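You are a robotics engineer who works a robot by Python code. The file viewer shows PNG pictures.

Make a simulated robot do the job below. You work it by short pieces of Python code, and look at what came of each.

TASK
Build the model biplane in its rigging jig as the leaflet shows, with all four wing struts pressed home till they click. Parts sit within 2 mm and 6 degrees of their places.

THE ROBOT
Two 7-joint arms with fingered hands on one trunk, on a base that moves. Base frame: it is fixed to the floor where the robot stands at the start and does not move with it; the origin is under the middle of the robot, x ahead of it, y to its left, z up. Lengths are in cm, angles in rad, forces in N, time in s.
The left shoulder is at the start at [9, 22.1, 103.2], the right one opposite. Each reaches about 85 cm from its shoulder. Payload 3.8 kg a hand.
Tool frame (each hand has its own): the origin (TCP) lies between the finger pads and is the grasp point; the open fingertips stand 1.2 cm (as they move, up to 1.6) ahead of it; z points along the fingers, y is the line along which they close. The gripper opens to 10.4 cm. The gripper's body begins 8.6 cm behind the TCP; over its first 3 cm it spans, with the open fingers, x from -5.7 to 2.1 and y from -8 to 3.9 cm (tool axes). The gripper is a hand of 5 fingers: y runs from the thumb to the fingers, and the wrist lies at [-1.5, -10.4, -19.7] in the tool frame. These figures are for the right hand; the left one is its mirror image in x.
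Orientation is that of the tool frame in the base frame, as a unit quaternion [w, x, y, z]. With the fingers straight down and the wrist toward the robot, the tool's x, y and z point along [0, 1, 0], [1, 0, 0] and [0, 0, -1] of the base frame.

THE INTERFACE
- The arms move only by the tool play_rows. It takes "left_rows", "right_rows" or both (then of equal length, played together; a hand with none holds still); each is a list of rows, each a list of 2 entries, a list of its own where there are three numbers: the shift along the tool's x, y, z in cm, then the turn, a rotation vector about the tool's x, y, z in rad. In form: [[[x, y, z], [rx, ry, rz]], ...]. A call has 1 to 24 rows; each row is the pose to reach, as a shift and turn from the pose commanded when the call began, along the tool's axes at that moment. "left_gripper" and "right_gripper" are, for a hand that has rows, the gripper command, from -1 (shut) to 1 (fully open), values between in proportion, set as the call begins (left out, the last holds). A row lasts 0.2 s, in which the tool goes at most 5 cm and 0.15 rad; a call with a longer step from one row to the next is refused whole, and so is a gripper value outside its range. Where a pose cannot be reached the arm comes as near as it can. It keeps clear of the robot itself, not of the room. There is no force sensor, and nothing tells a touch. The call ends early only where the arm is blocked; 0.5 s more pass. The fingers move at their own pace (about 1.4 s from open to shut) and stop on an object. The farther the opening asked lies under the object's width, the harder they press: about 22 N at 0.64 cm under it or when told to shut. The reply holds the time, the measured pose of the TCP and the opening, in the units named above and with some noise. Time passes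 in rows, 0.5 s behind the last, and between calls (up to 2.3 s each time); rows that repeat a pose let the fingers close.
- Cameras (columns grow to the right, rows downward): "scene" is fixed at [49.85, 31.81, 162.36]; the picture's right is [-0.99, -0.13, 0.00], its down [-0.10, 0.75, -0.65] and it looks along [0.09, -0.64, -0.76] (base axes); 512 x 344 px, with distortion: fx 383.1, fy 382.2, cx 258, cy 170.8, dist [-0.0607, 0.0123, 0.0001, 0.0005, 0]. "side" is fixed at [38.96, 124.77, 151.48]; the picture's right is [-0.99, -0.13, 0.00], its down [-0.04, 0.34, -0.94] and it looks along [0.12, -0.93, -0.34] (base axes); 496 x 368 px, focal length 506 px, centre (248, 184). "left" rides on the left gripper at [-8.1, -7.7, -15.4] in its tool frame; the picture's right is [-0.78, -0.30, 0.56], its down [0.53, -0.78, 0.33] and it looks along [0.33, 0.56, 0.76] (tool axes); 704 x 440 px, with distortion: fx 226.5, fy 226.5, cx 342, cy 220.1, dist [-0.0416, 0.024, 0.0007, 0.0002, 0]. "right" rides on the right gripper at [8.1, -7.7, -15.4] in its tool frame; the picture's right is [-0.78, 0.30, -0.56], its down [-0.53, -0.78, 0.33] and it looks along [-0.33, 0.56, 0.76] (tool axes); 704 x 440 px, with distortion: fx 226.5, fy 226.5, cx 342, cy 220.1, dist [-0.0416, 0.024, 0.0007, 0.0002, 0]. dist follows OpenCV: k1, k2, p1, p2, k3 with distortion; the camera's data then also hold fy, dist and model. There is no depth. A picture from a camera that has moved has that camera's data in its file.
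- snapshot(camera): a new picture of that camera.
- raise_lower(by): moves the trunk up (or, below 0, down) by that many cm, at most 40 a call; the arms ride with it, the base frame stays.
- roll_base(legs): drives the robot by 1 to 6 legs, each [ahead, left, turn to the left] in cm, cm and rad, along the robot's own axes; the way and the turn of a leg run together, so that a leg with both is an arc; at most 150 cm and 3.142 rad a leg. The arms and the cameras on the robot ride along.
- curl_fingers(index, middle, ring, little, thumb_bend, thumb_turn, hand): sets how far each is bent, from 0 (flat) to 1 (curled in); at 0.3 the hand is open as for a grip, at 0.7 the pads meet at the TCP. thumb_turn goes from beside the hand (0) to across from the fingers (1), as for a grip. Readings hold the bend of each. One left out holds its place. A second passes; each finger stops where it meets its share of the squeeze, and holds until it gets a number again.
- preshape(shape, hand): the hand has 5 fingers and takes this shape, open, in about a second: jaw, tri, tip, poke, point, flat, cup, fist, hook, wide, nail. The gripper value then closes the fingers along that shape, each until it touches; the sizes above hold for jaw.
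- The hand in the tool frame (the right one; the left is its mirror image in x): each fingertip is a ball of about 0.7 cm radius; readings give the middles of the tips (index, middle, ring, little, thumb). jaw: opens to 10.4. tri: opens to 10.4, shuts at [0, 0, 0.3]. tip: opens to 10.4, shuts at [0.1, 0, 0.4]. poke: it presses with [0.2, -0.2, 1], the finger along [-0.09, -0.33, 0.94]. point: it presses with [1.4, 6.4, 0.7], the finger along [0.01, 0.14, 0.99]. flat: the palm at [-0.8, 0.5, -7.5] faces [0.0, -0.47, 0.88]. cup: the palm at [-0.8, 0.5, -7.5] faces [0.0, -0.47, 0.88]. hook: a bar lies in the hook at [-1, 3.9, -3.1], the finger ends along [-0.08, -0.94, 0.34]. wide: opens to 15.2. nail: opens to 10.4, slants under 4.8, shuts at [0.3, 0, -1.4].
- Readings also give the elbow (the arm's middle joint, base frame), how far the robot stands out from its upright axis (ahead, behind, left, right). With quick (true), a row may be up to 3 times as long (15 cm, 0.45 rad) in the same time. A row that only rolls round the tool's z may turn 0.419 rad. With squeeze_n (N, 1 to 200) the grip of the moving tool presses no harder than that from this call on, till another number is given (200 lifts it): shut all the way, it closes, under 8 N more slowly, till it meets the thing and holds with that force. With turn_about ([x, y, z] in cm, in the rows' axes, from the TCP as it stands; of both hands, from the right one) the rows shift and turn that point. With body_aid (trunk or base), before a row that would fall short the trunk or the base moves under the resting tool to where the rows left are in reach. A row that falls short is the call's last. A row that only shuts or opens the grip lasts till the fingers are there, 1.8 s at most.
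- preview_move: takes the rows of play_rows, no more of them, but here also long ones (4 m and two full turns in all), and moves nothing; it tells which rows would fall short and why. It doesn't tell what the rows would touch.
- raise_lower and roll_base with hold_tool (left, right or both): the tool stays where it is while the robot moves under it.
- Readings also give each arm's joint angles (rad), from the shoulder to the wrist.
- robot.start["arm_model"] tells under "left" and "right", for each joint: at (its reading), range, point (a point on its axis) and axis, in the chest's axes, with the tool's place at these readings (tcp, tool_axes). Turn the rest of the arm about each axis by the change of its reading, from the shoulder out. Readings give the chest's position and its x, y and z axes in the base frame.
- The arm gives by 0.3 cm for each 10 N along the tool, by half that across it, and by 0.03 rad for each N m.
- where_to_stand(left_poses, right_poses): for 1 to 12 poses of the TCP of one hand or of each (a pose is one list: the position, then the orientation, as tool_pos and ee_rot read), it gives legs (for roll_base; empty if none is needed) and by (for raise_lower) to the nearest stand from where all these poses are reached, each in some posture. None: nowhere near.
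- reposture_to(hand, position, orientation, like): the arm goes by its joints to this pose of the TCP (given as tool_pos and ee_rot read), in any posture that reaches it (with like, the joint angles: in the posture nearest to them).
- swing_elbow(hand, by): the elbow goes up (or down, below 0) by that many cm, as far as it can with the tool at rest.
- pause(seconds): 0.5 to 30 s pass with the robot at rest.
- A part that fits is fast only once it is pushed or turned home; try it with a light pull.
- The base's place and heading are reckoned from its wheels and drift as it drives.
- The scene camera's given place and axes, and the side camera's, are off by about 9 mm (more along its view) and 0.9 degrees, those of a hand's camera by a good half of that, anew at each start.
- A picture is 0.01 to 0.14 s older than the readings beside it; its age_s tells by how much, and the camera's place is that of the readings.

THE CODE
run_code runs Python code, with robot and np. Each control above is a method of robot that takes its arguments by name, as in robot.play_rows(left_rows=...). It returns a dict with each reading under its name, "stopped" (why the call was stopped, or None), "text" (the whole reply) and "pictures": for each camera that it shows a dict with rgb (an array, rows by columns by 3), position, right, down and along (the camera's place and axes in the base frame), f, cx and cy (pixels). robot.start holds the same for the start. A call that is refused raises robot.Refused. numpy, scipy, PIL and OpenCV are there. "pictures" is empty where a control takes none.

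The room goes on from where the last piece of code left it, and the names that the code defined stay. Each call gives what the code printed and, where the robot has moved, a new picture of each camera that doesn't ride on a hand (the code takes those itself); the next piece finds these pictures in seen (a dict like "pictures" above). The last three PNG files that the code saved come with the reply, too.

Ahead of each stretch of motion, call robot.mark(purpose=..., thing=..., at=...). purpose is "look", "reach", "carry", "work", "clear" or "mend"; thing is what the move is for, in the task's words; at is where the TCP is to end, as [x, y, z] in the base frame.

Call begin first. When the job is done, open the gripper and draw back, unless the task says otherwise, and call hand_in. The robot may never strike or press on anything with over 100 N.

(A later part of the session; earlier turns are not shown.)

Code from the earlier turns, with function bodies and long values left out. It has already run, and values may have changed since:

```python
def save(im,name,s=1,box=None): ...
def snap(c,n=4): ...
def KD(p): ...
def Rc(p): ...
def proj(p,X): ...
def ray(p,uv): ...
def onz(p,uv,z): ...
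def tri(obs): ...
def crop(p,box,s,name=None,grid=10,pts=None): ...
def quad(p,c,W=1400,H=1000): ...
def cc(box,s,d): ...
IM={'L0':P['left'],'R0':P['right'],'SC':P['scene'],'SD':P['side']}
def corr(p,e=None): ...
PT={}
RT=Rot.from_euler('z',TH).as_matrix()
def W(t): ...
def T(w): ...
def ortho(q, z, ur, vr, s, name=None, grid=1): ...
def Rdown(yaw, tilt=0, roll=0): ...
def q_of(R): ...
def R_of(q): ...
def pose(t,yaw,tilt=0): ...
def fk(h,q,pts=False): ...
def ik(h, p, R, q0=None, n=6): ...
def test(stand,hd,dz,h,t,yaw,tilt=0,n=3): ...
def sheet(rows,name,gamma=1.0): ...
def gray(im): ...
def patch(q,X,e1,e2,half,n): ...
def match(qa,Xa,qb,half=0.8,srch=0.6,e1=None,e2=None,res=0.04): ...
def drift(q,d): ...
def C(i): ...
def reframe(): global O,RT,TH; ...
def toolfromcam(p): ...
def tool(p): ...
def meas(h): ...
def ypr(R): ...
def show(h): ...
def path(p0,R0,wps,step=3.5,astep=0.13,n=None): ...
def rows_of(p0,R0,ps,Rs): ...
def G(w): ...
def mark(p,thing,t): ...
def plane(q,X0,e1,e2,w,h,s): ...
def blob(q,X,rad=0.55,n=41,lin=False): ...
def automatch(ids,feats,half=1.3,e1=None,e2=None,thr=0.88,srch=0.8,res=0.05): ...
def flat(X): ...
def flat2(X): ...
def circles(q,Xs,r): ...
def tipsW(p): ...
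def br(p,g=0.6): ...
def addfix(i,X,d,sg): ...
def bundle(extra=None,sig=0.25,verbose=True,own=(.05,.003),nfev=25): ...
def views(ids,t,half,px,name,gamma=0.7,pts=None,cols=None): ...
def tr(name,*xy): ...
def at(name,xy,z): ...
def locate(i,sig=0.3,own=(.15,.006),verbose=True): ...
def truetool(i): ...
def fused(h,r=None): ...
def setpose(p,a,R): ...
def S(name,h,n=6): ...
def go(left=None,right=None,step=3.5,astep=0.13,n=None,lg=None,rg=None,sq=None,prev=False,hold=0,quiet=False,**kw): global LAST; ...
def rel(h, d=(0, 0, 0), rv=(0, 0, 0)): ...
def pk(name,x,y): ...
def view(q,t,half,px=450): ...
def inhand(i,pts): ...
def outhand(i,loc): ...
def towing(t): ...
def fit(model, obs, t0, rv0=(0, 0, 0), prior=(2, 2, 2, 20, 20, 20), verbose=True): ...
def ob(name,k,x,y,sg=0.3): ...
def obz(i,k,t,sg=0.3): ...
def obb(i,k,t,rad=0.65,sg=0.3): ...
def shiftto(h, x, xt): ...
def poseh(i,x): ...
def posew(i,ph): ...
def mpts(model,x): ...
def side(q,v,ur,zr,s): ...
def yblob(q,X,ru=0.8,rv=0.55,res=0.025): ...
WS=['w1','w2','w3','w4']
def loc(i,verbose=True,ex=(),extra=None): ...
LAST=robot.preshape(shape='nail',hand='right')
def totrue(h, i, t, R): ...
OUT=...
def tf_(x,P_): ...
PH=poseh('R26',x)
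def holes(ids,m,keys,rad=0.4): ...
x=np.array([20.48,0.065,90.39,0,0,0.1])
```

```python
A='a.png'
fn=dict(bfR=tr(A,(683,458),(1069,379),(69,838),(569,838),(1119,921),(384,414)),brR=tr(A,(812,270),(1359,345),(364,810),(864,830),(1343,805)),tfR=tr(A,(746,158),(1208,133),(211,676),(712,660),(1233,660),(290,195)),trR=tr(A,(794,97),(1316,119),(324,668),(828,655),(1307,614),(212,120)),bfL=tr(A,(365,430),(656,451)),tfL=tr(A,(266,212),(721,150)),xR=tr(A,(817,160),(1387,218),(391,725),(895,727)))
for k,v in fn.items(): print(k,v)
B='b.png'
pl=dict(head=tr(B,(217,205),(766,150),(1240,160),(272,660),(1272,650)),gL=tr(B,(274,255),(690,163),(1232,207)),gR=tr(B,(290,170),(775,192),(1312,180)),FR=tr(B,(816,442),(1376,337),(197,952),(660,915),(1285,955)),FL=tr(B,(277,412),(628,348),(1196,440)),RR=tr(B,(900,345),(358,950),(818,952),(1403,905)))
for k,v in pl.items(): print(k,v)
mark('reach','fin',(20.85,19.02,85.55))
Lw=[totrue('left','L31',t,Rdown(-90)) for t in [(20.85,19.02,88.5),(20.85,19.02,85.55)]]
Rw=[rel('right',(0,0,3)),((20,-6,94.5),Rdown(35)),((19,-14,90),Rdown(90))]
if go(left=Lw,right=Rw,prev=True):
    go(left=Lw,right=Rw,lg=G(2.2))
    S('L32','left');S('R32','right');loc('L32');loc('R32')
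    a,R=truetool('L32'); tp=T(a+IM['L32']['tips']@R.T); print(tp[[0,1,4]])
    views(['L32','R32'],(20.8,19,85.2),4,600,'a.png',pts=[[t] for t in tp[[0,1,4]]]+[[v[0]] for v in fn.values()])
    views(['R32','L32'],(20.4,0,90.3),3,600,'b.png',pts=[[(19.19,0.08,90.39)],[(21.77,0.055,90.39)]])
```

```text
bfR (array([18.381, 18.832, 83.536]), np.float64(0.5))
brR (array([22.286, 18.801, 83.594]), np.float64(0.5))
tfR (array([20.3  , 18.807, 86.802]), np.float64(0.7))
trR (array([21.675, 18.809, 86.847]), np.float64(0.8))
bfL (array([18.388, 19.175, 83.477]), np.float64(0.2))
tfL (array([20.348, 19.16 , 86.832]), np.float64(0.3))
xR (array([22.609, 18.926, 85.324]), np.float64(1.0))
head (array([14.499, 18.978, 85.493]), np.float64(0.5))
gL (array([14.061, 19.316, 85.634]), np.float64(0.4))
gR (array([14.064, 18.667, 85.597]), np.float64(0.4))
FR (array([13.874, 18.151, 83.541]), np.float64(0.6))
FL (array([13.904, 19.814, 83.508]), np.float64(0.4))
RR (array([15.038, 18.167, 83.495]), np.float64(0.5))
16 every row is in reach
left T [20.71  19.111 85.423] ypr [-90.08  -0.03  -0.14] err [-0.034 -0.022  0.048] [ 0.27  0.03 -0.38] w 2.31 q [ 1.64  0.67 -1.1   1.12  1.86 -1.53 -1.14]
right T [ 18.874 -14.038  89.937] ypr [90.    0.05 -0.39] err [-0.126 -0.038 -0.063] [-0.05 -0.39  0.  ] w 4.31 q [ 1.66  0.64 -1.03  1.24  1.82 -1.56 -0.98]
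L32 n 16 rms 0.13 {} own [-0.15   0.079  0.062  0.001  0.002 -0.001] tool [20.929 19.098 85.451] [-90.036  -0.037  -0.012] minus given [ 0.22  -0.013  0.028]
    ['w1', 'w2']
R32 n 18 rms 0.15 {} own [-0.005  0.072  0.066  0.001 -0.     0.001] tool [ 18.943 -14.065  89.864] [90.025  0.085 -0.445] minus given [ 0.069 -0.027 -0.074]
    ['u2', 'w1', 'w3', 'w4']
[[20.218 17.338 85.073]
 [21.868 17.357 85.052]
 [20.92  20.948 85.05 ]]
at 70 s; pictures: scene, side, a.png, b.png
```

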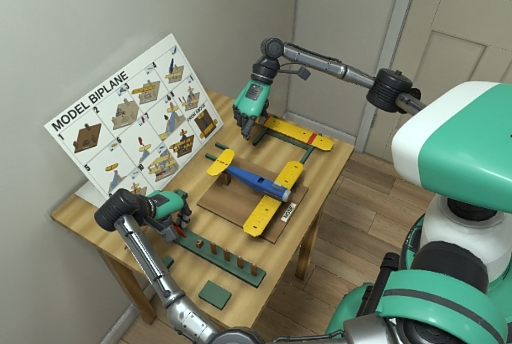

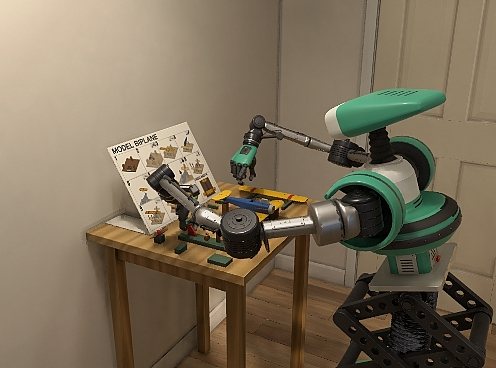

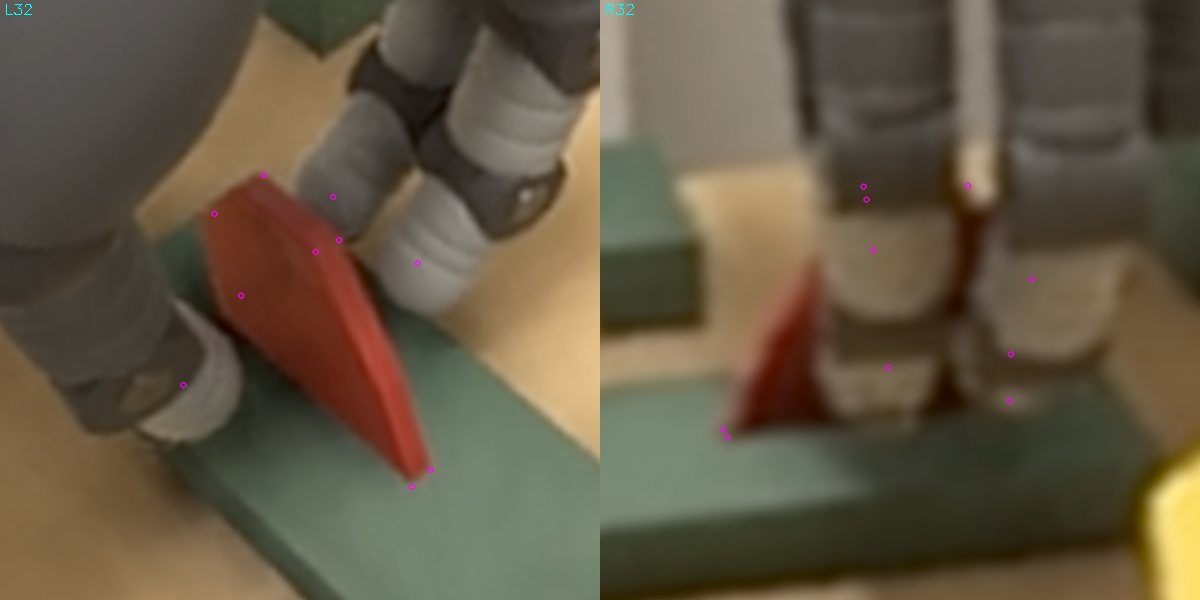

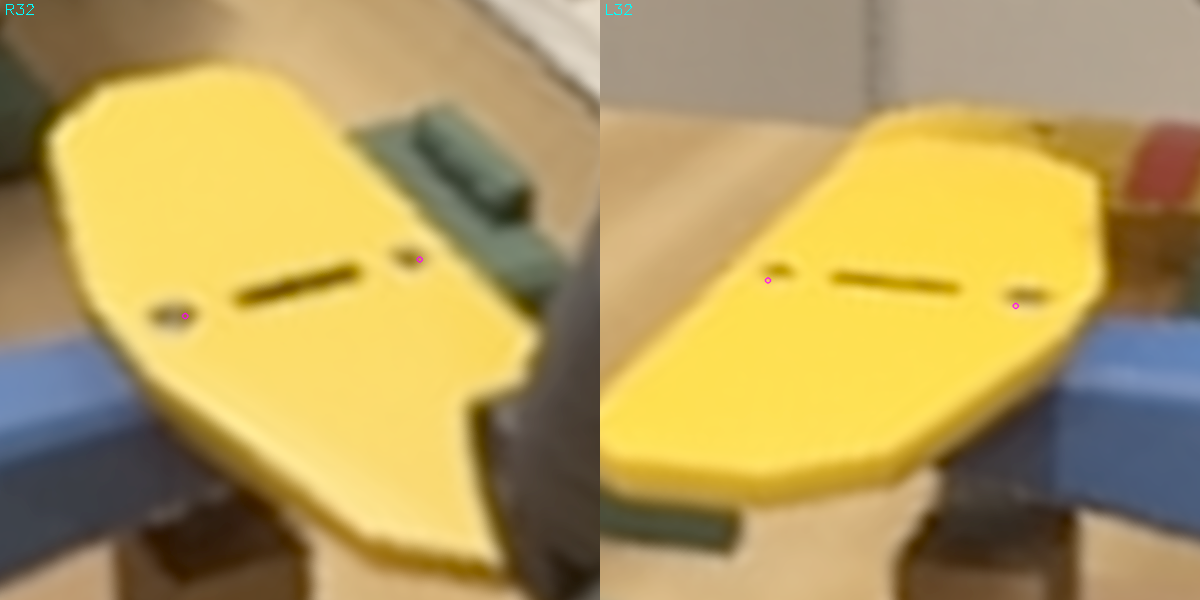

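```python
print('slot',tr(B,(297,286),(896,283)),tr(B,(174,316),(1026,297)),tr(B,(407,258),(777,271)))
STAT=[(0.06,-9.45,82.8),(22.42,-9.42,82.83),(22.46,9.43,82.82),(0.04,9.44,82.78),(-2,17,83.55),(-2,21,83.55),(23.6,17,83.55),(23.6,21,83.55),(5,-15,83.3),(20,-15,83.3),(5.2,-22.5,82.6),(19.8,-22.5,82.6),(18.9,-0.85,82.83),(18.9,0.85,82.83),(26.1,8.45,82.3),(26,-5.3,83.2),(26,-10.3,83.2),(0,19,83.6),(3.5,19,83.6),(7,19,83.6),(10.5,19,83.6)]
def cmp_(a_,b_,pts,half=0.9):
    for t in pts:
        uv,sc=match(C(a_),W(t),C(b_),half,0.4,res=0.025)
        if uv is not None and sc>0.9: print(a_,b_,t,(T(onz(C(b_),uv,t[2]))[0]-t)[:2],round(sc,2))
loc('R32',ex=WS);loc('R16',ex=WS)
cmp_('R16','R32',STAT+[T(PT[k]).round(2) for k in WS])
loc('L22',ex=WS);loc('L31',ex=WS)
cmp_('L22','L31',STAT+[T(PT[k]).round(2) for k in WS]+[(9.28,0,90.45),(4.75,0,91.97)])
```

```text
slot (array([20.407,  0.031, 90.471]), np.float64(0.3)) (array([19.076,  0.038, 90.465]), np.float64(0.2)) (array([21.647,  0.046, 90.475]), np.float64(0.3))
R32 n 15 rms 0.07 {} own [0.037 0.053 0.044 0.    0.001 0.   ] tool [ 18.938 -14.051  89.899] [90.02   0.088 -0.369] minus given [ 0.064 -0.013 -0.038]
    ['u2']
R16 n 15 rms 0.08 {} own [-0.006  0.01   0.036 -0.     0.001 -0.   ] tool [ 18.948 -13.957  90.027] [89.949 -0.262  0.034] minus given [-0.     0.007 -0.042]
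    ['u2']
R16 R32 (0.06, -9.45, 82.8) [-0.004 -0.   ] 1.0
R16 R32 (22.42, -9.42, 82.83) [ 0.01  -0.001] 0.99
R16 R32 (-2, 17, 83.55) [-0.003  0.026] 1.0
R16 R32 (-2, 21, 83.55) [-0.003  0.01 ] 1.0
R16 R32 (5, -15, 83.3) [-0.023  0.059] 0.99
R16 R32 (20, -15, 83.3) [ 0.03  -0.055] 0.9
R16 R32 (5.2, -22.5, 82.6) [-0.002  0.02 ] 1.0
R16 R32 (19.8, -22.5, 82.6) [-0.007 -0.013] 0.98
R16 R32 (18.9, -0.85, 82.83) [ 0.036 -0.02 ] 0.98
R16 R32 (18.9, 0.85, 82.83) [-0.027 -0.058] 0.99
R16 R32 (26, -10.3, 83.2) [ 0.002 -0.004] 1.0
R16 R32 (0, 19, 83.6) [ 0.005 -0.007] 0.99
R16 R32 (3.5, 19, 83.6) [-0.023  0.166] 0.99
R16 R32 (7, 19, 83.6) [-0.012 -0.033] 0.98
R16 R32 (10.5, 19, 83.6) [ 0.023 -0.033] 0.98
R16 R32 [ 4.78 10.47 87.47] [-0.032  0.09 ] 0.96
R16 R32 [ 4.79 -5.01 87.47] [-0.064  0.08 ] 0.99
R16 R32 [  4.78 -10.51  87.47] [-0.067  0.081] 1.0
L22 n 9 rms 0.06 {} own [-0.023  0.029 -0.028  0.     0.002  0.   ] tool [21.013 18.938 91.219] [-90.311   0.278   0.044] minus given [0.05  0.028 0.04 ]
    []
L31 n 14 rms 0.05 {} own [-0.004  0.026 -0.028  0.     0.002  0.   ] tool [21.03  18.932 91.192] [-90.255   0.325   0.119] minus given [0.034 0.033 0.029]
    []
L22 L31 (0.06, -9.45, 82.8) [ 0.165 -0.03 ] 1.0
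L22 L31 (22.46, 9.43, 82.82) [ 0.019 -0.009] 0.99
L22 L31 (0.04, 9.44, 82.78) [0.002 0.005] 0.99
L22 L31 (-2, 17, 83.55) [0.014 0.005] 1.0
L22 L31 (23.6, 17, 83.55) [ 0.006 -0.   ] 1.0
L22 L31 (23.6, 21, 83.55) [-0.002  0.003] 0.99
L22 L31 (5.2, -22.5, 82.6) [0.019 0.022] 0.99
L22 L31 (18.9, -0.85, 82.83) [ 0.008 -0.064] 0.99
L22 L31 (18.9, 0.85, 82.83) [ 0.01  -0.016] 0.97
L22 L31 (26.1, 8.45, 82.3) [0.022 0.026] 1.0
L22 L31 (0, 19, 83.6) [ 0.012 -0.005] 1.0
L22 L31 (3.5, 19, 83.6) [0.015 0.001] 1.0
L22 L31 (7, 19, 83.6) [ 0.011 -0.003] 1.0
L22 L31 (10.5, 19, 83.6) [0.009 0.001] 1.0
L22 L31 [ 4.78 10.47 87.47] [-0.038  0.009] 0.99
L22 L31 [ 4.78  4.98 87.47] [-0.048  0.013] 0.99
L22 L31 [ 4.79 -5.01 87.47] [-0.129 -0.023] 0.98
L22 L31 [  4.78 -10.51  87.47] [-0.036  0.012] 0.95
L22 L31 (9.28, 0, 90.45) [-0.081 -0.02 ] 0.99
L22 L31 (4.75, 0, 91.97) [-0.062  0.006] 0.99
at 70 s; pictures: none, as the robot has not moved
```

```python
for k,t in dict(w1=(4.74,10.49,87.47),w2=(4.735,4.995,87.47),w3=(4.735,-4.99,87.47),w4=(4.725,-10.48,87.47)).items(): PT[k]=W(t)
loc('L32')
go(left=[rel('left',(-0.05,-0.13,0.1))],n=1,hold=3,lg=-1,sq=9)
print(LAST['left_fingertips'])
S('L33','left');loc('L33')
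a,R=truetool('L33'); tp=T(a+IM['L33']['tips']@R.T); print(tp[[0,1,4]])
views(['L33'],(20.8,19,85.2),4,700,'a.png',pts=[[t] for t in tp[[0,1,4]]]+[[v[0]] for v in fn.values()])
```

```text
L32 n 16 rms 0.11 {} own [-0.102  0.073  0.033  0.001  0.002 -0.   ] tool [20.885 19.124 85.451] [-90.009  -0.052  -0.004] minus given [0.176 0.013 0.028]
    ['w1', 'w2']
left T [20.664 18.955 85.492] ypr [-90.1   -0.07  -0.12] err [-0.029 -0.049  0.017] [ 0.24  0.   -0.4 ] w 0.05 q [ 1.64  0.68 -1.1   1.13  1.86 -1.53 -1.14]
[[-0.88, 0.67, 0.45], [0.86, 0.65, 0.38], [2.52, -0.71, -5.64], [3.7, -0.79, -6.24], [-0.03, -0.91, 0.33]]
L33 n 16 rms 0.09 {} own [-0.112  0.032  0.035  0.001  0.001 -0.   ] tool [20.807 18.934 85.528] [-90.06   -0.064  -0.035] minus given [ 0.143 -0.02   0.036]
    ['w1', 'w2']
[[19.926 18.265 85.079]
 [21.666 18.283 85.148]
 [20.778 19.844 85.197]]
at 72 s; pictures: scene, side, a.png
```

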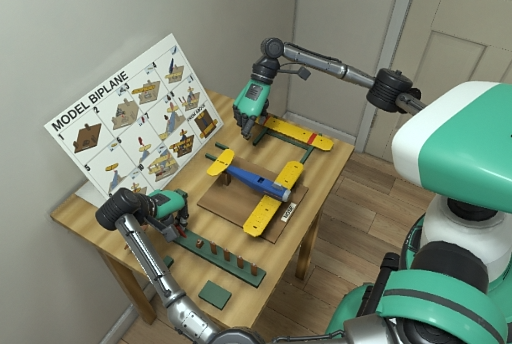

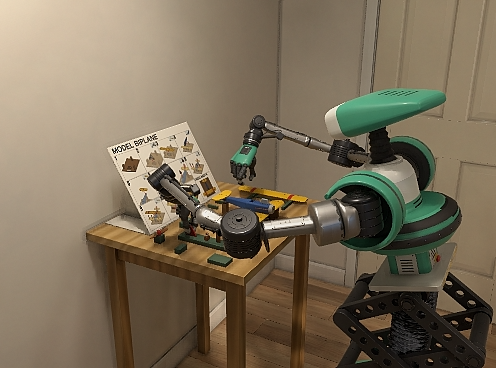

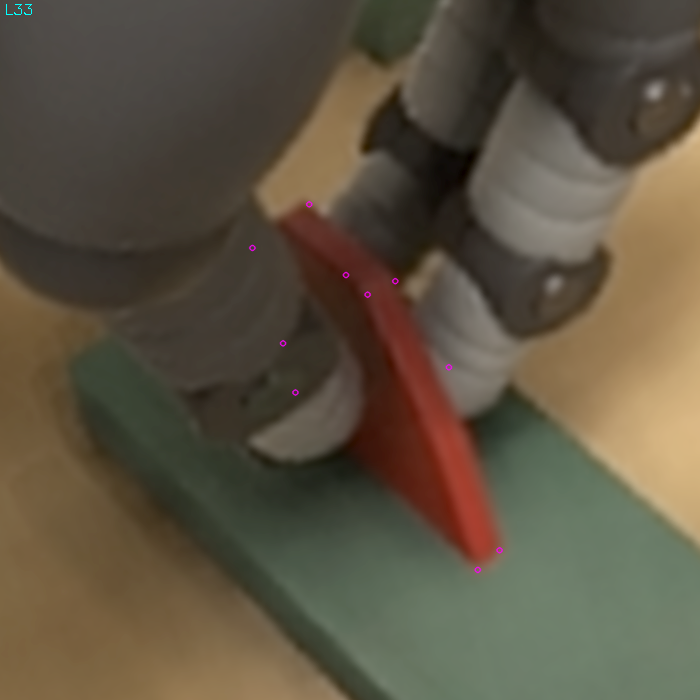

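```python
c0=np.array([19.92,18.99,83.55])
NM=dict(bfR=(18.385,18.81,83.55),bfL=(18.385,19.17,83.55),brR=(22.286,18.81,83.55),brL=(22.286,19.17,83.55),tfR=(20.32,18.81,86.82),tfL=(20.32,19.17,86.82),trR=(21.675,18.81,86.84),trL=(21.675,19.17,86.84))
NM={k:np.array(v)-c0 for k,v in NM.items()}
PH=poseh('L33',np.r_[c0,0,0,0])
mark('carry','fin',(21.28,0,92.45))
wp=[totrue('left','L33',t,Rdown(-90)) for t in [(20.81,18.94,87.5),(20.85,18,92),(21.1,10,95.5),(21.25,2,95.5),(21.28,-0.02,94.0)]]
if go(left=wp,step=2.2,prev=True):
    go(left=wp,step=2.2)
    S('L34','left');S('R34','right');S('SC34','scene');S('SD34','side');loc('L34');loc('R34')
    x=posew('L34',PH); print(x)
    views(['L34','R34'],(20.4,0,92.3),3.6,750,'a.png',pts=[[v] for v in mpts(NM,x).values()]+[[(20.39,0.035,90.47)]])
    views(['R34','SC34','SD34'],(20,19,83.55),2.5,400,'b.png')
    save(br(IM['L34'],0.8),'l.png',2)
```

```text
15 every row is in reach
left T [21.045 -0.102 93.849] ypr [-90.08  -0.02  -0.21] err [-0.121 -0.151 -0.098] [ 0.23  0.13 -0.44] w 0.04 q [ 1.85  0.25 -1.17  0.94  1.82 -1.47 -0.86]
L34 n 9 rms 0.19 {} own [-0.112  0.016 -0.016  0.002  0.002 -0.001] tool [21.191 -0.089 93.933] [-90.015   0.043  -0.038] minus given [0.146 0.013 0.085]
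    ['u1', 'u2', 'w2', 'w3', 'w4']
R34 n 16 rms 0.13 {} own [ 0.022  0.074  0.02  -0.     0.     0.001] tool [ 18.941 -14.055  89.852] [89.93   0.133 -0.368] minus given [ 0.061 -0.037 -0.027]
    ['u2', 'w1', 'w3', 'w4']
[20.304 -0.03  91.956  0.107  0.003  0.045]
at 75 s; pictures: scene, side, a.png, b.png, l.png
```

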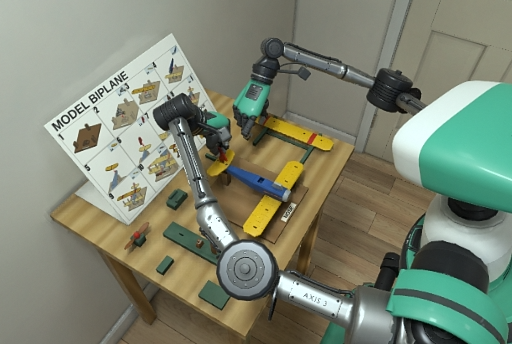

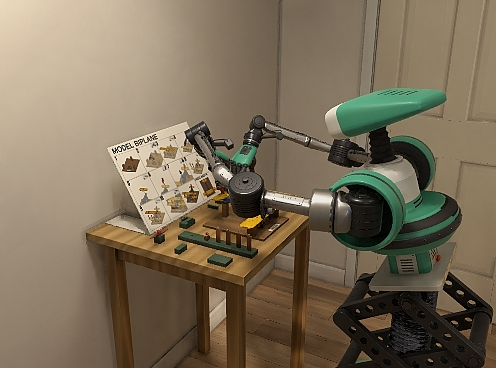

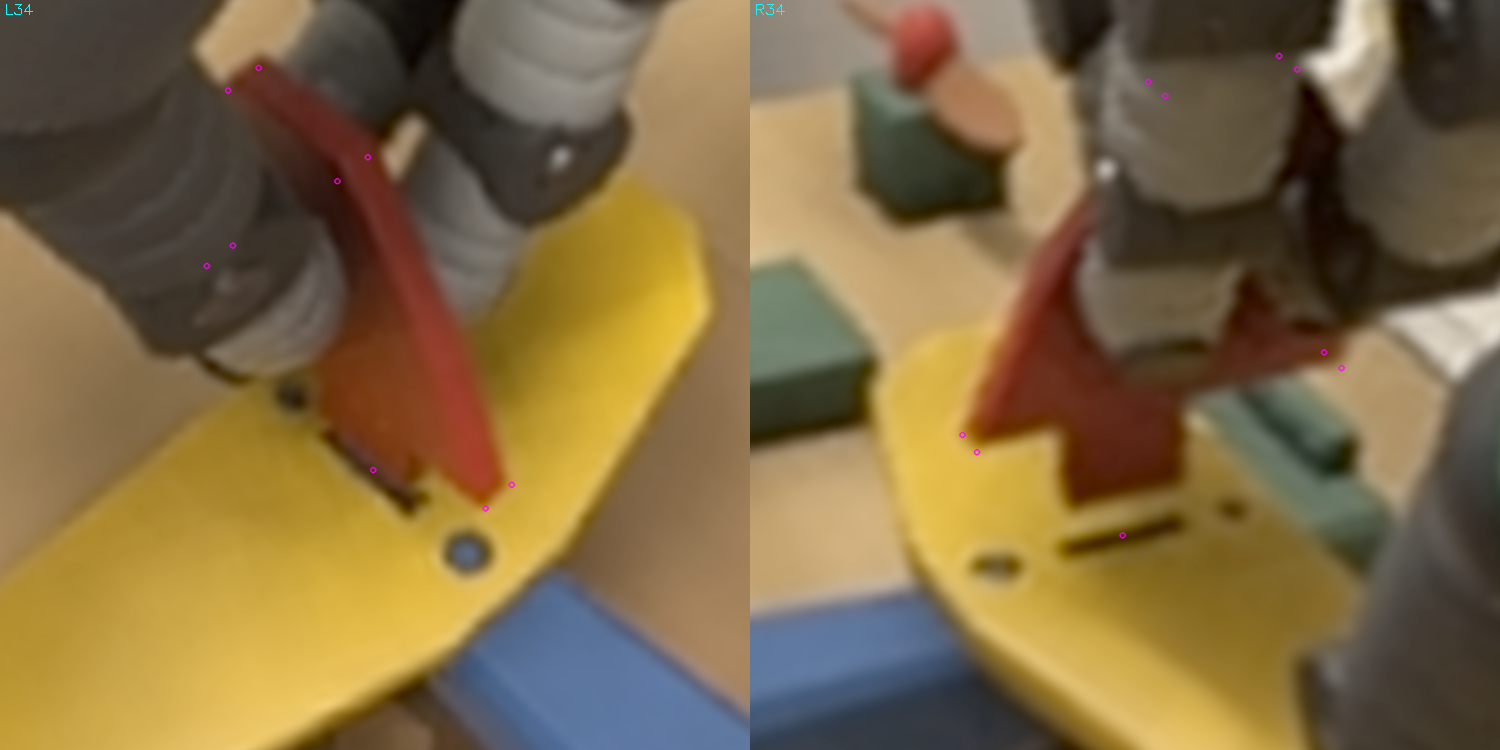

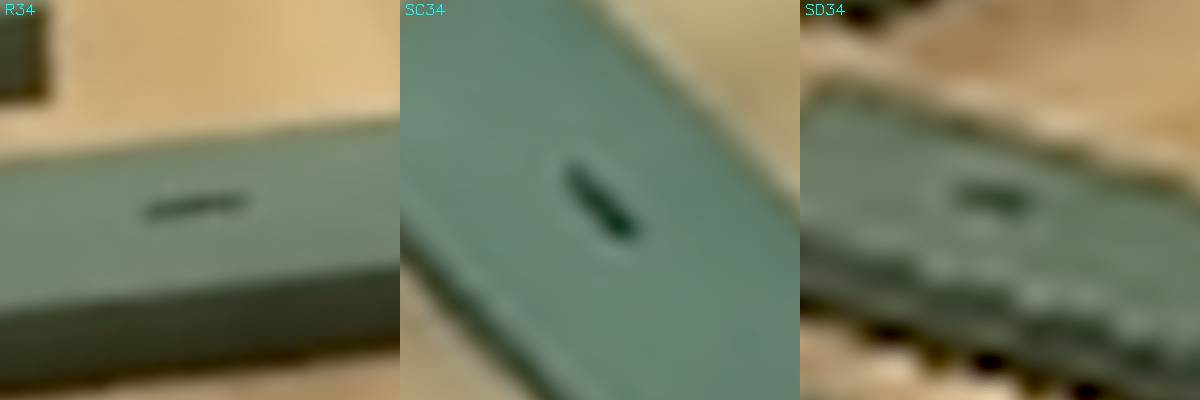

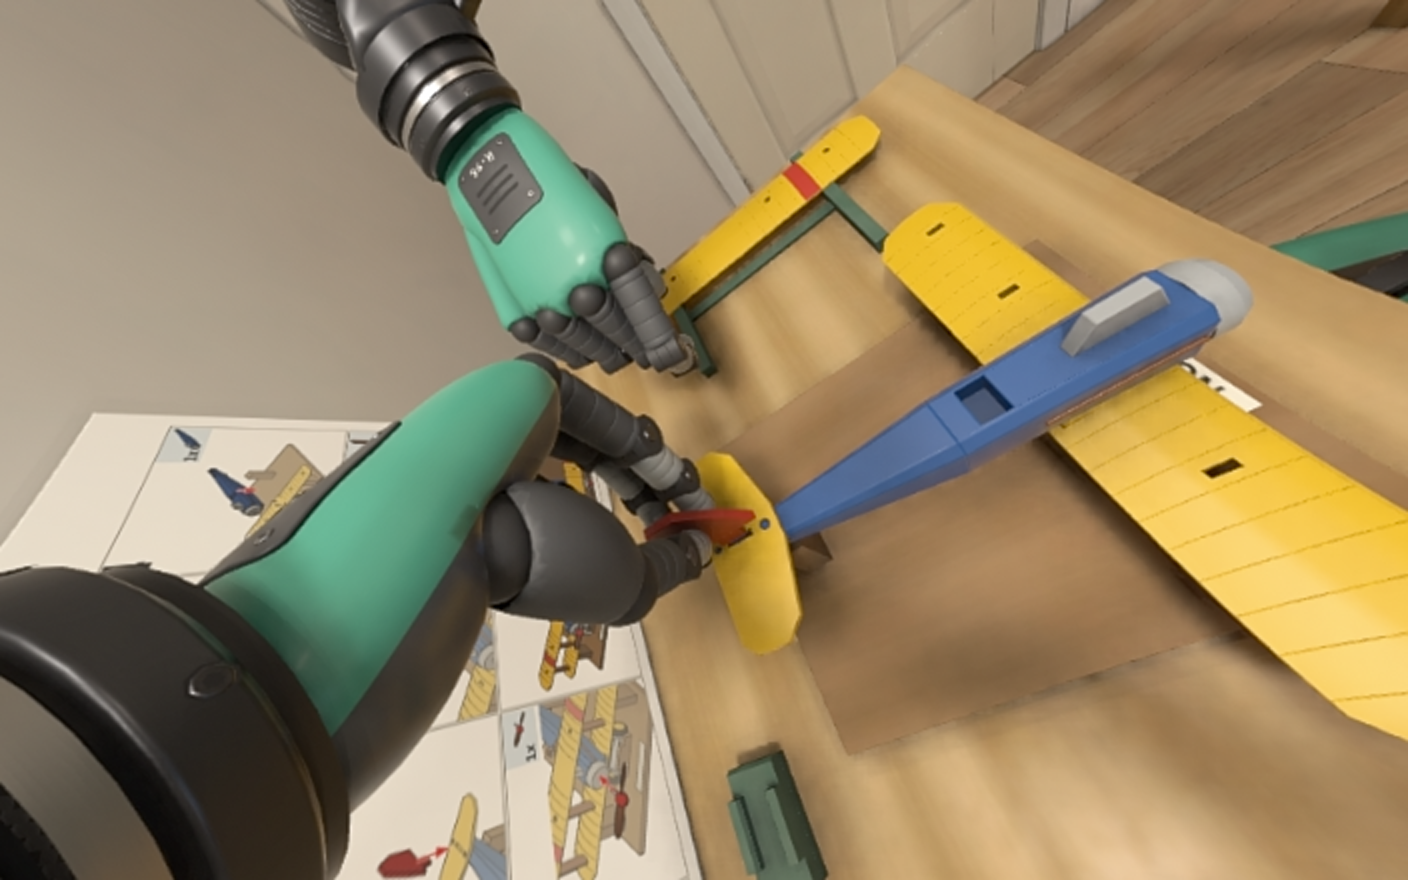

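```python
A='a.png'
print('tab front right',tr(A,(422,470),(1074,509)),'fin front',tr(A,(505,483),(980,446)),tr(A,(483,509),(965,431)))
hf,_=tr(A,(467,552),(996,566)); hb,_=tr(A,(291,396),(1233,510)); print(hf,hb,tr(A,(374,465),(1123,536)))
def onv(name,xy,v):
    q,uv,_=pk(name,*xy); d=ray(q,uv)[0]@RT; p=T(q['position']); return p+d*(v-p[1])/d[1]
for p in [(1074,509),(1184,486),(1061,429),(1186,402),(980,446),(1345,360)]: print(p,onv(A,p,-0.15))
for p in [(403,489),(322,415),(483,509)]: print(p,onv(A,p,0.12))
for p in [(318,433),(412,516),(431,497)]: print(at(A,p,hf[2]))
print('rack slot',at('b.png',(196,207),83.55),at('b.png',(602,203),83.55))
```

```text
tab front right (array([19.82 , -0.101, 91.008]), np.float64(0.2)) fin front (array([18.818, -0.166, 91.988]), np.float64(0.0)) (array([18.791,  0.173, 91.974]), np.float64(0.2))
[19.038  0.033 90.483] [21.628  0.025 90.459] (array([20.398,  0.001, 90.491]), np.float64(0.2))
(1074, 509) [19.784 -0.15  91.036]
(1184, 486) [20.972 -0.15  90.994]
(1061, 429) [19.658 -0.15  91.96 ]
(1186, 402) [20.983 -0.15  91.941]
(980, 446) [18.825 -0.15  91.978]
(1345, 360) [22.738 -0.15  92.002]
(403, 489) [19.877  0.12  90.845]
(322, 415) [21.054  0.12  90.895]
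(483, 509) [18.822  0.12  91.835]
[21.107  0.14  90.483]
[19.727  0.135 90.483]
[19.744 -0.16  90.483]
rack slot [19.908 18.828 83.55 ] [19.95  19.009 83.55 ]
at 75 s; pictures: none, as the robot has not moved
```

```python
x=np.array([20.345,0.0,91.98,0,0,0]); PH=poseh('L34',x)
TAB=np.array([[-.62,-.13,0],[-.62,-.13,-.97],[.62,-.13,-.97],[.62,-.13,0],[.62,.13,0],[.62,.13,-.97],[-.62,.13,-.97],[-.62,.13,0]])
go(left=[rel('left',(0.05,0.015,-0.42))],n=2)
S('L35','left');S('R35','right');loc('L35');loc('R35',0)
x=posew('L35',PH); print(x)
views(['L35','R35'],(20.4,0,91.3),2.2,700,'a.png',pts=[[mpts(NM,x)[k]] for k in('bfR','bfL','brR')]+[[(20.39,0.015,90.47)],[(19.04,0.03,90.48)],[(21.63,0.025,90.46)]])
```

```text
left T [21.101 -0.141 93.577] ypr [-90.05  -0.06  -0.13] err [-0.115 -0.205  0.05 ] [ 0.18  0.05 -0.41] w 0.04 q [ 1.84  0.26 -1.17  0.95  1.82 -1.47 -0.86]
L35 n 9 rms 0.22 {} own [-0.043  0.094  0.026  0.002  0.002 -0.001] tool [21.24  -0.07  93.561] [-89.978  -0.007   0.003] minus given [ 0.139  0.071 -0.016]
    ['u1', 'u2', 'w2', 'w3', 'w4']
[20.395  0.017 91.607 -0.05  -0.041  0.037]
at 76 s; pictures: scene, side, a.png
```

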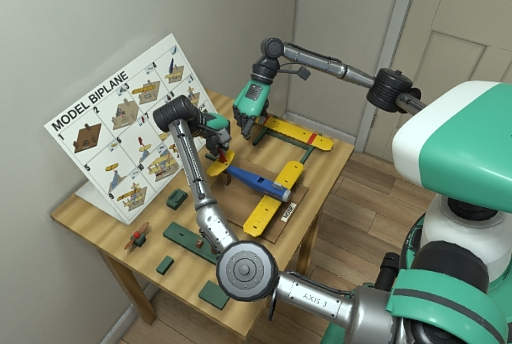

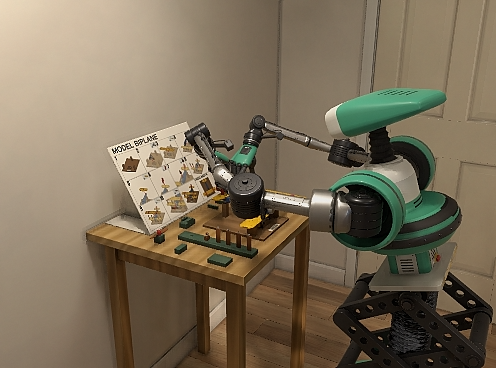

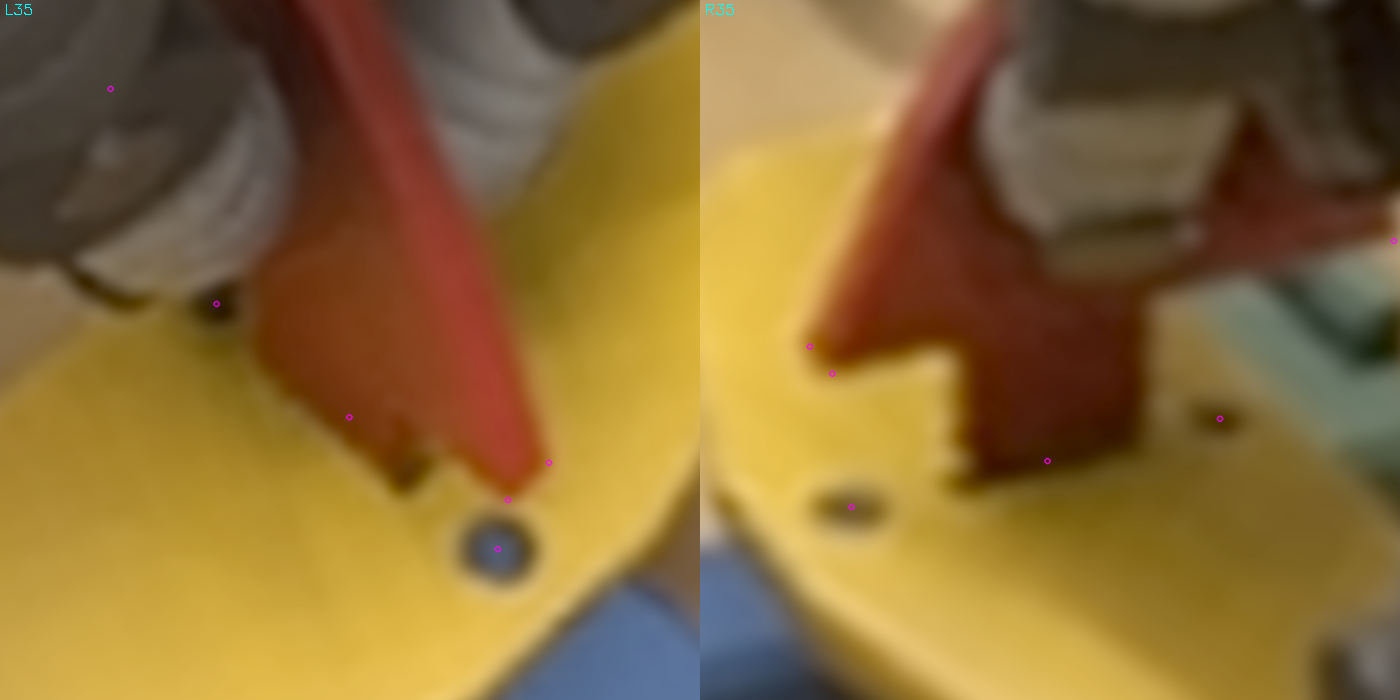

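```python
go(left=[rel('left',(0,0,-0.8))],n=4)
S('L36','left');S('R36','right');loc('L36');loc('R36',0)
x=posew('L36',PH); print(x)
views(['L36','R36'],(20.4,0,91.3),2.6,700,'a.png',pts=[[mpts(NM,x)[k]] for k in('bfR','bfL','brR','trR')]+[[(19.04,0.03,90.48)],[(21.63,0.025,90.46)]])
```

```text
left T [21.071  0.02  92.702] ypr [-90.06  -0.08  -0.12] err [-0.145 -0.045 -0.025] [ 0.17  0.04 -0.42] w 0.05 q [ 1.83  0.26 -1.17  0.96  1.82 -1.46 -0.86]
L36 n 9 rms 0.24 {} own [-0.062  0.063  0.006  0.002  0.001 -0.001] tool [21.186  0.071 92.715] [-90.036   0.002  -0.014] minus given [0.116 0.051 0.014]
    ['u1', 'u2', 'w2', 'w3', 'w4']
[20.341  0.159 90.762 -0.041 -0.023 -0.021]
at 77 s; pictures: scene, side, a.png
```

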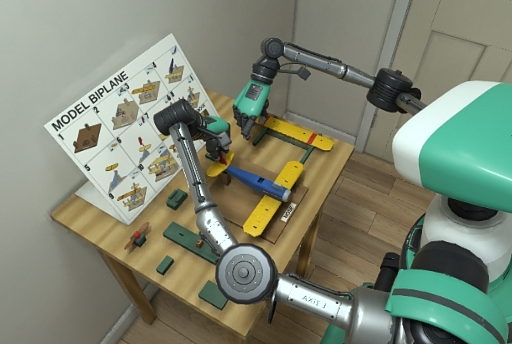

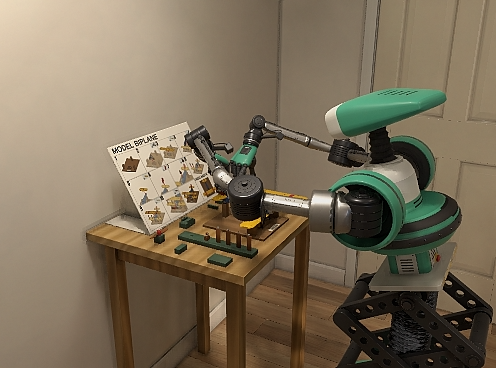

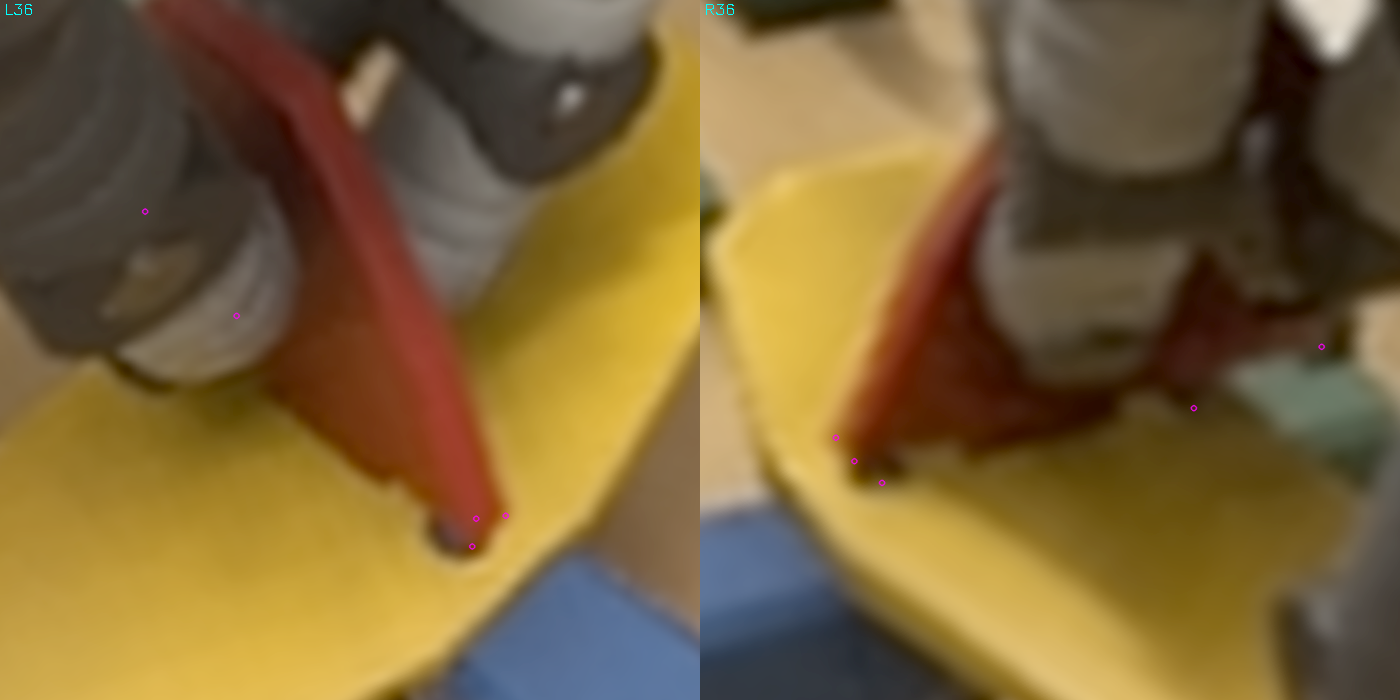

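```python
go(left=[rel('left',(0.04,-0.15,-0.33))],n=2)
S('L37','left');S('R37','right');loc('L37');loc('R37',0)
x=posew('L37',PH); print(x)
views(['L37','R37'],(20.4,0,91.0),2.6,700,'a.png',pts=[[mpts(NM,x)[k]] for k in('bfR','bfL','brR','trR')]+[[(19.04,0.03,90.48)]])
```

```text
left T [21.088 -0.146 92.431] ypr [-90.05  -0.03  -0.14] err [-0.168 -0.06   0.034] [ 0.21  0.06 -0.42] w 0.05 q [ 1.82  0.26 -1.17  0.96  1.81 -1.45 -0.86]
L37 n 9 rms 0.22 {} own [-0.041  0.047  0.017  0.002  0.002 -0.001] tool [21.198 -0.115 92.441] [-90.008   0.001   0.01 ] minus given [0.11  0.031 0.01 ]
    ['u1', 'u2', 'w2', 'w3', 'w4']
[20.353 -0.027 90.487 -0.041 -0.047  0.007]
at 78 s; pictures: scene, side, a.png
```

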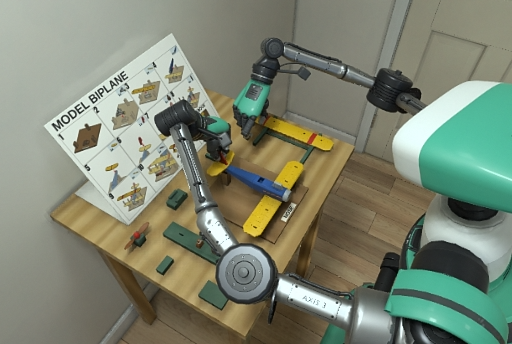

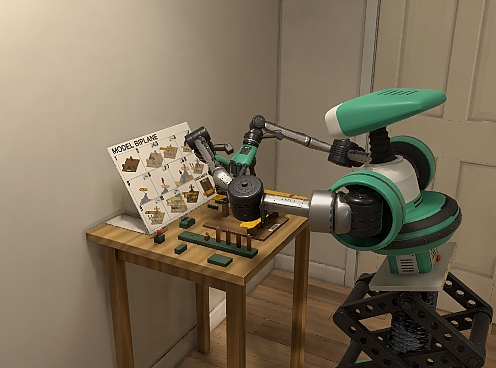

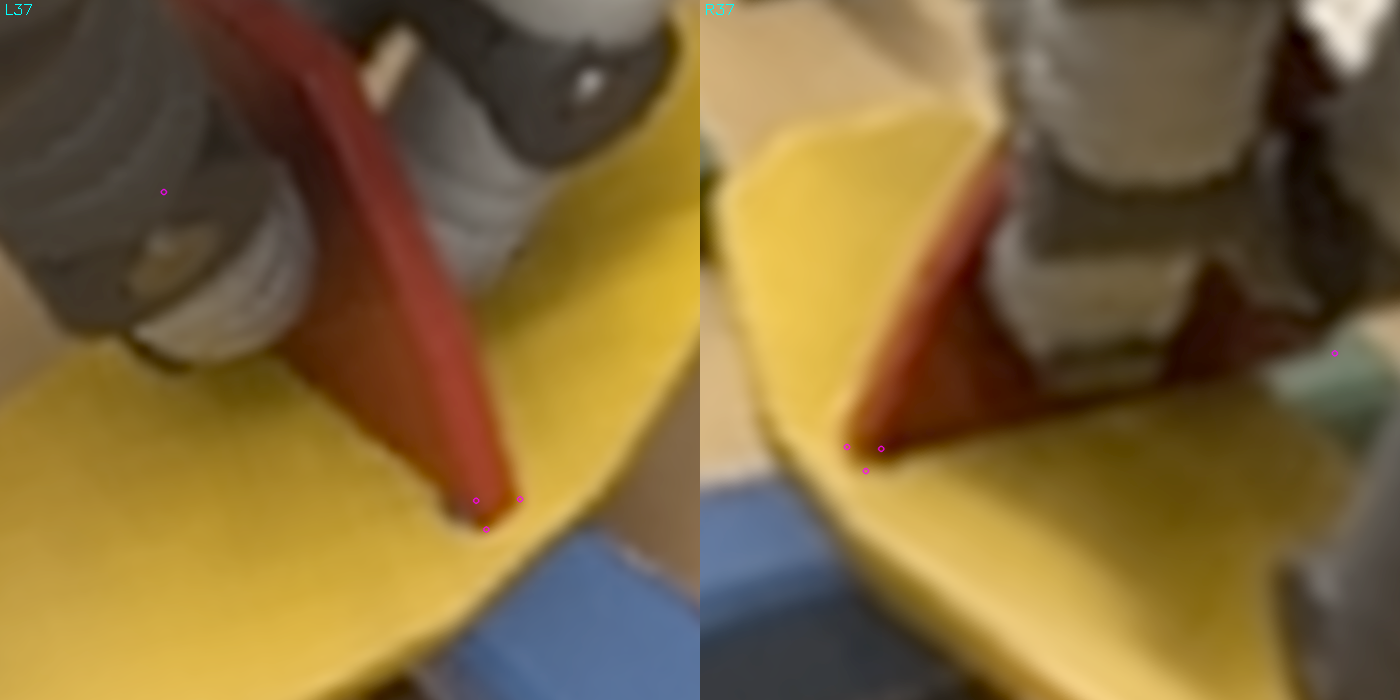

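```python
mark('clear','fin',(14.47,19,92))
go(left=[rel('left',(0,0.03,0))],n=1,lg=G(2.4))
S('L38','left');loc('L38',0)
wp=[rel('left',(0,0,3.5)),((18,9,96.5),Rdown(-90)),((14.47,19,92),Rdown(-90))]
if go(left=wp,prev=True):
    go(left=wp)
    mark('reach','pilot',(14.47,18.98,84.75))
    LAST=robot.preshape(shape='tip',hand='left'); print(LAST['left_fingertips'])
    S('L39','left');S('R39','right');S('SC39','scene');loc('L39');loc('R39')
    x=np.array([20.37,0.0,90.47,0,0,0])
    views(['R39','L39','SC39'],(20.4,0,91.5),4,480,'a.png',pts=[[v] for v in mpts(NM,x).values()])
    views(['R39','L39','L38'],(9.2,0,90.3),2,480,'b.png')
    views(['L39','R39'],(14.47,19,84.6),2,480,'c.png',pts=[[v[0]] for v in pl.values()])
```

```text
left T [20.996 -0.148 92.357] ypr [-90.09  -0.06  -0.1 ] err [-0.26  -0.092 -0.04 ] [ 0.18  0.02 -0.45] w 2.25 q [ 1.82  0.26 -1.17  0.97  1.81 -1.45 -0.86]
9 every row is in reach
left T [14.471 18.781 92.246] ypr [-90.09  -0.17  -0.05] err [ 0.001 -0.219  0.246] [-0.17  0.05 -0.09] w 2.26 q [ 1.66  0.86 -1.05  1.46  1.94 -1.56 -0.93]
[[-0.07, 5.78, 0.34], [0.91, -0.48, -4.32], [2.51, -0.76, -5.45], [3.6, -0.84, -6.29], [0.02, -5.83, 0.18]]
L39 n 13 rms 0.13 {} own [-0.025  0.016  0.015  0.001  0.001 -0.002] tool [14.514 18.789 92.198] [-90.081  -0.018  -0.062] minus given [ 0.057 -0.001  0.008]
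    ['w1', 'w2']
R39 n 18 rms 0.11 {} own [-0.025  0.05   0.042  0.    -0.     0.001] tool [ 18.945 -14.056  89.887] [89.926  0.127 -0.392] minus given [ 0.03  -0.021 -0.057]
    ['u2', 'w1', 'w3', 'w4']
at 83 s; pictures: scene, side, a.png, b.png, c.png
```

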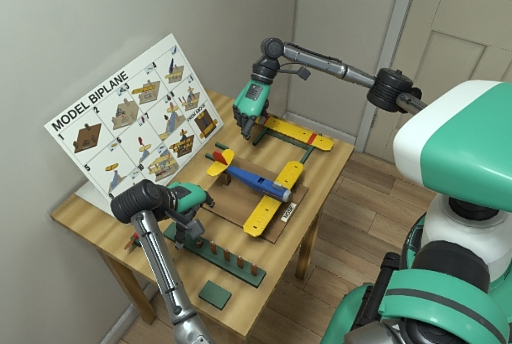

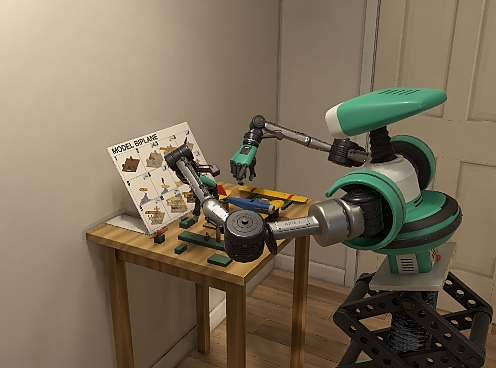

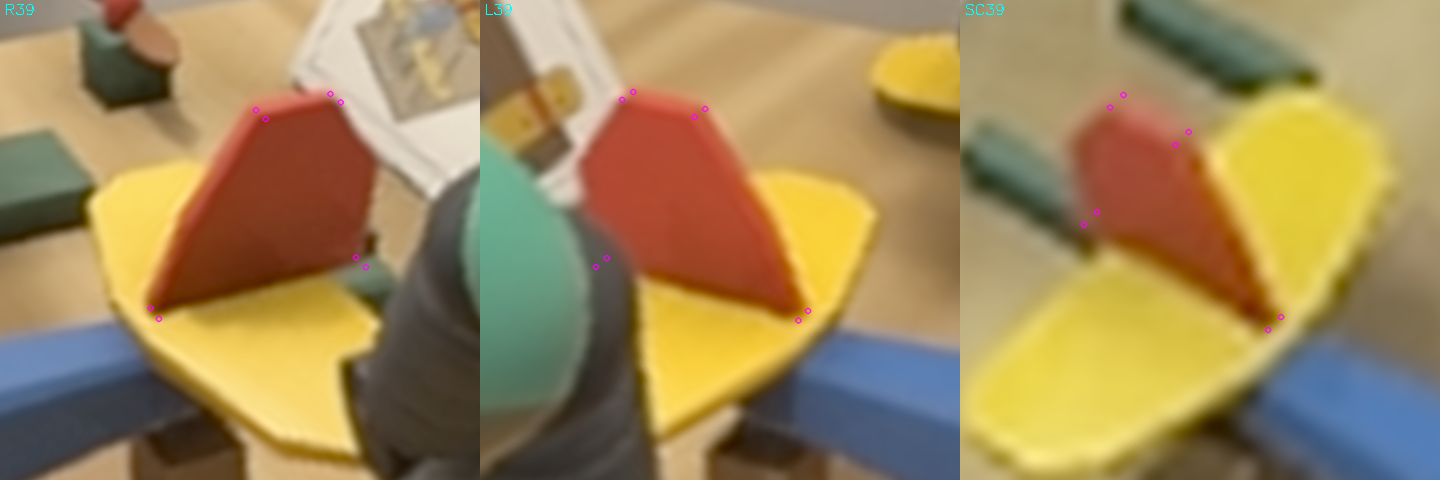

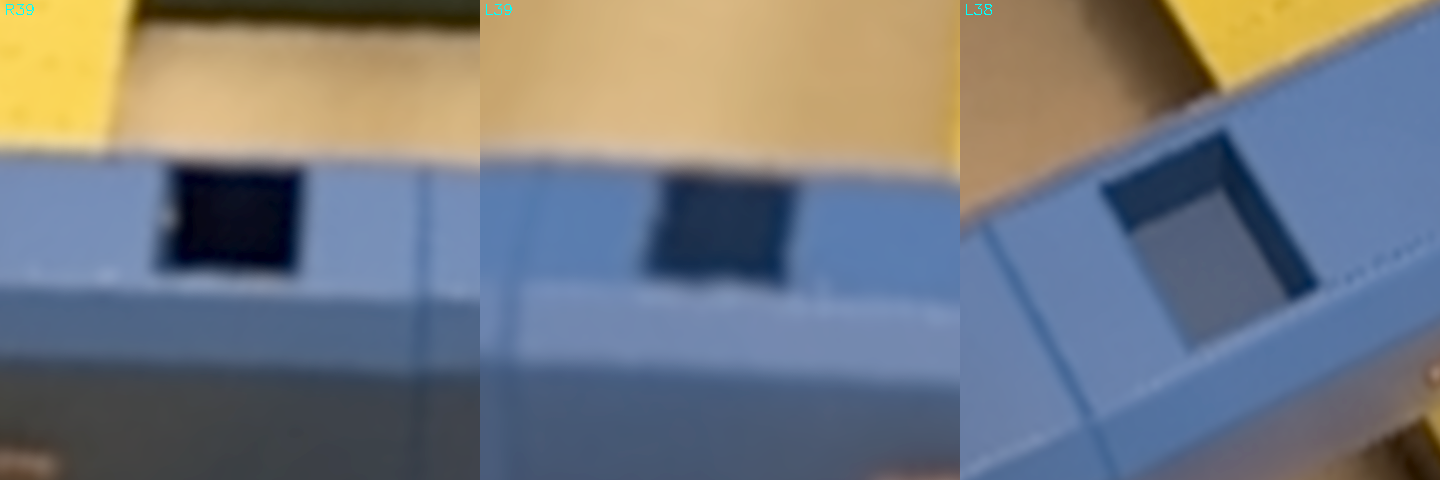

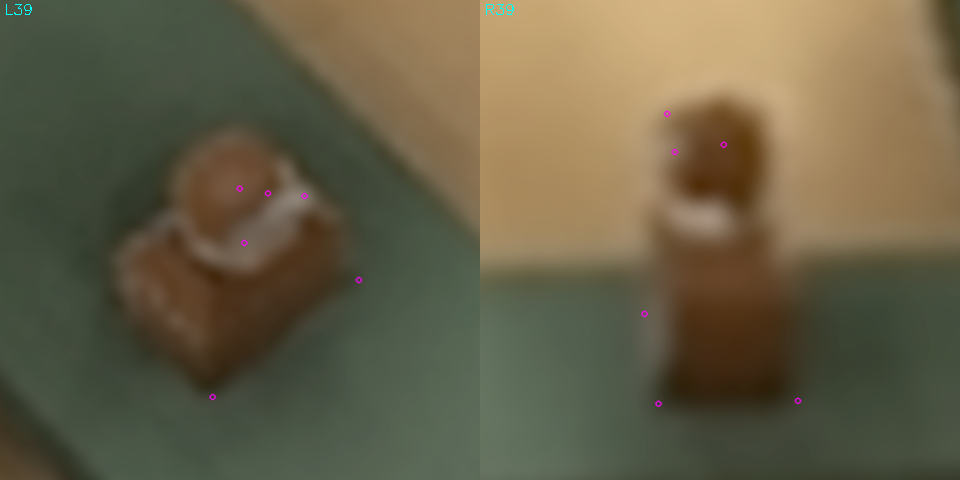

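```python
B='b.png'
ck=dict(FR=tr(B,(160,272),(802,178),(1226,128)),RR=tr(B,(300,277),(662,175),(1101,187)),FL=tr(B,(169,167),(788,287),(1323,287)),RL=tr(B,(305,168),(643,278),(1191,352)))
print(ck); c=np.mean([v[0] for v in ck.values()],0); print('cockpit',c,'floor',onv(B,(1223,188),at(B,(1226,128),c[2])[1]),at(B,(1226,128),c[2]))
go(left=[totrue('left','L39',t,Rdown(-90)) for t in [(14.5,18.95,88),(14.5,18.95,84.85)]],step=1.3,lg=G(2.8))
print(LAST['left_fingertips'])
S('L40','left');S('R40','right');loc('L40');loc('R40',0)
def tipsT(i): 
    a,R=truetool(i); return T(a+IM[i]['tips']@R.T)
print(tipsT('L40')[[0,4]])
views(['L40','R40'],(14.47,19,84.6),3.2,600,'c.png',pts=[[v[0]] for v in pl.values()]+[[t] for t in tipsT('L40')[[0,4]]])
```

```text
{'FR': (array([ 8.577, -0.745, 90.486]), np.float64(0.3)), 'RR': (array([ 9.746, -0.736, 90.463]), np.float64(0.2)), 'FL': (array([ 8.545,  0.885, 90.435]), np.float64(0.3)), 'RL': (array([ 9.735,  0.896, 90.451]), np.float64(0.5))}
cockpit [ 9.151  0.075 90.459] floor [ 8.566 -0.756 89.352] [ 8.549 -0.756 90.459]
left T [14.462 19.168 84.753] ypr [-90.09  -0.06  -0.12] err [0.006 0.006 0.1  ] [-0.07  0.18 -0.17] w 2.89 q [ 1.52  0.89 -1.06  1.5   1.89 -1.44 -1.01]
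[[0.01, 2.13, 0.4], [0.87, -0.39, -4.68], [2.51, -0.76, -5.45], [3.6, -0.84, -6.29], [0.05, -2.15, 0.32]]
L40 n 16 rms 0.17 {} own [-0.072  0.094  0.05   0.001  0.    -0.001] tool [14.605 19.206 84.727] [-90.098   0.007  -0.036] minus given [ 0.142  0.039 -0.026]
    ['w1', 'w2']
[[14.611 17.076 84.326]
 [14.658 21.356 84.407]]
at 85 s; pictures: scene, side, c.png
```

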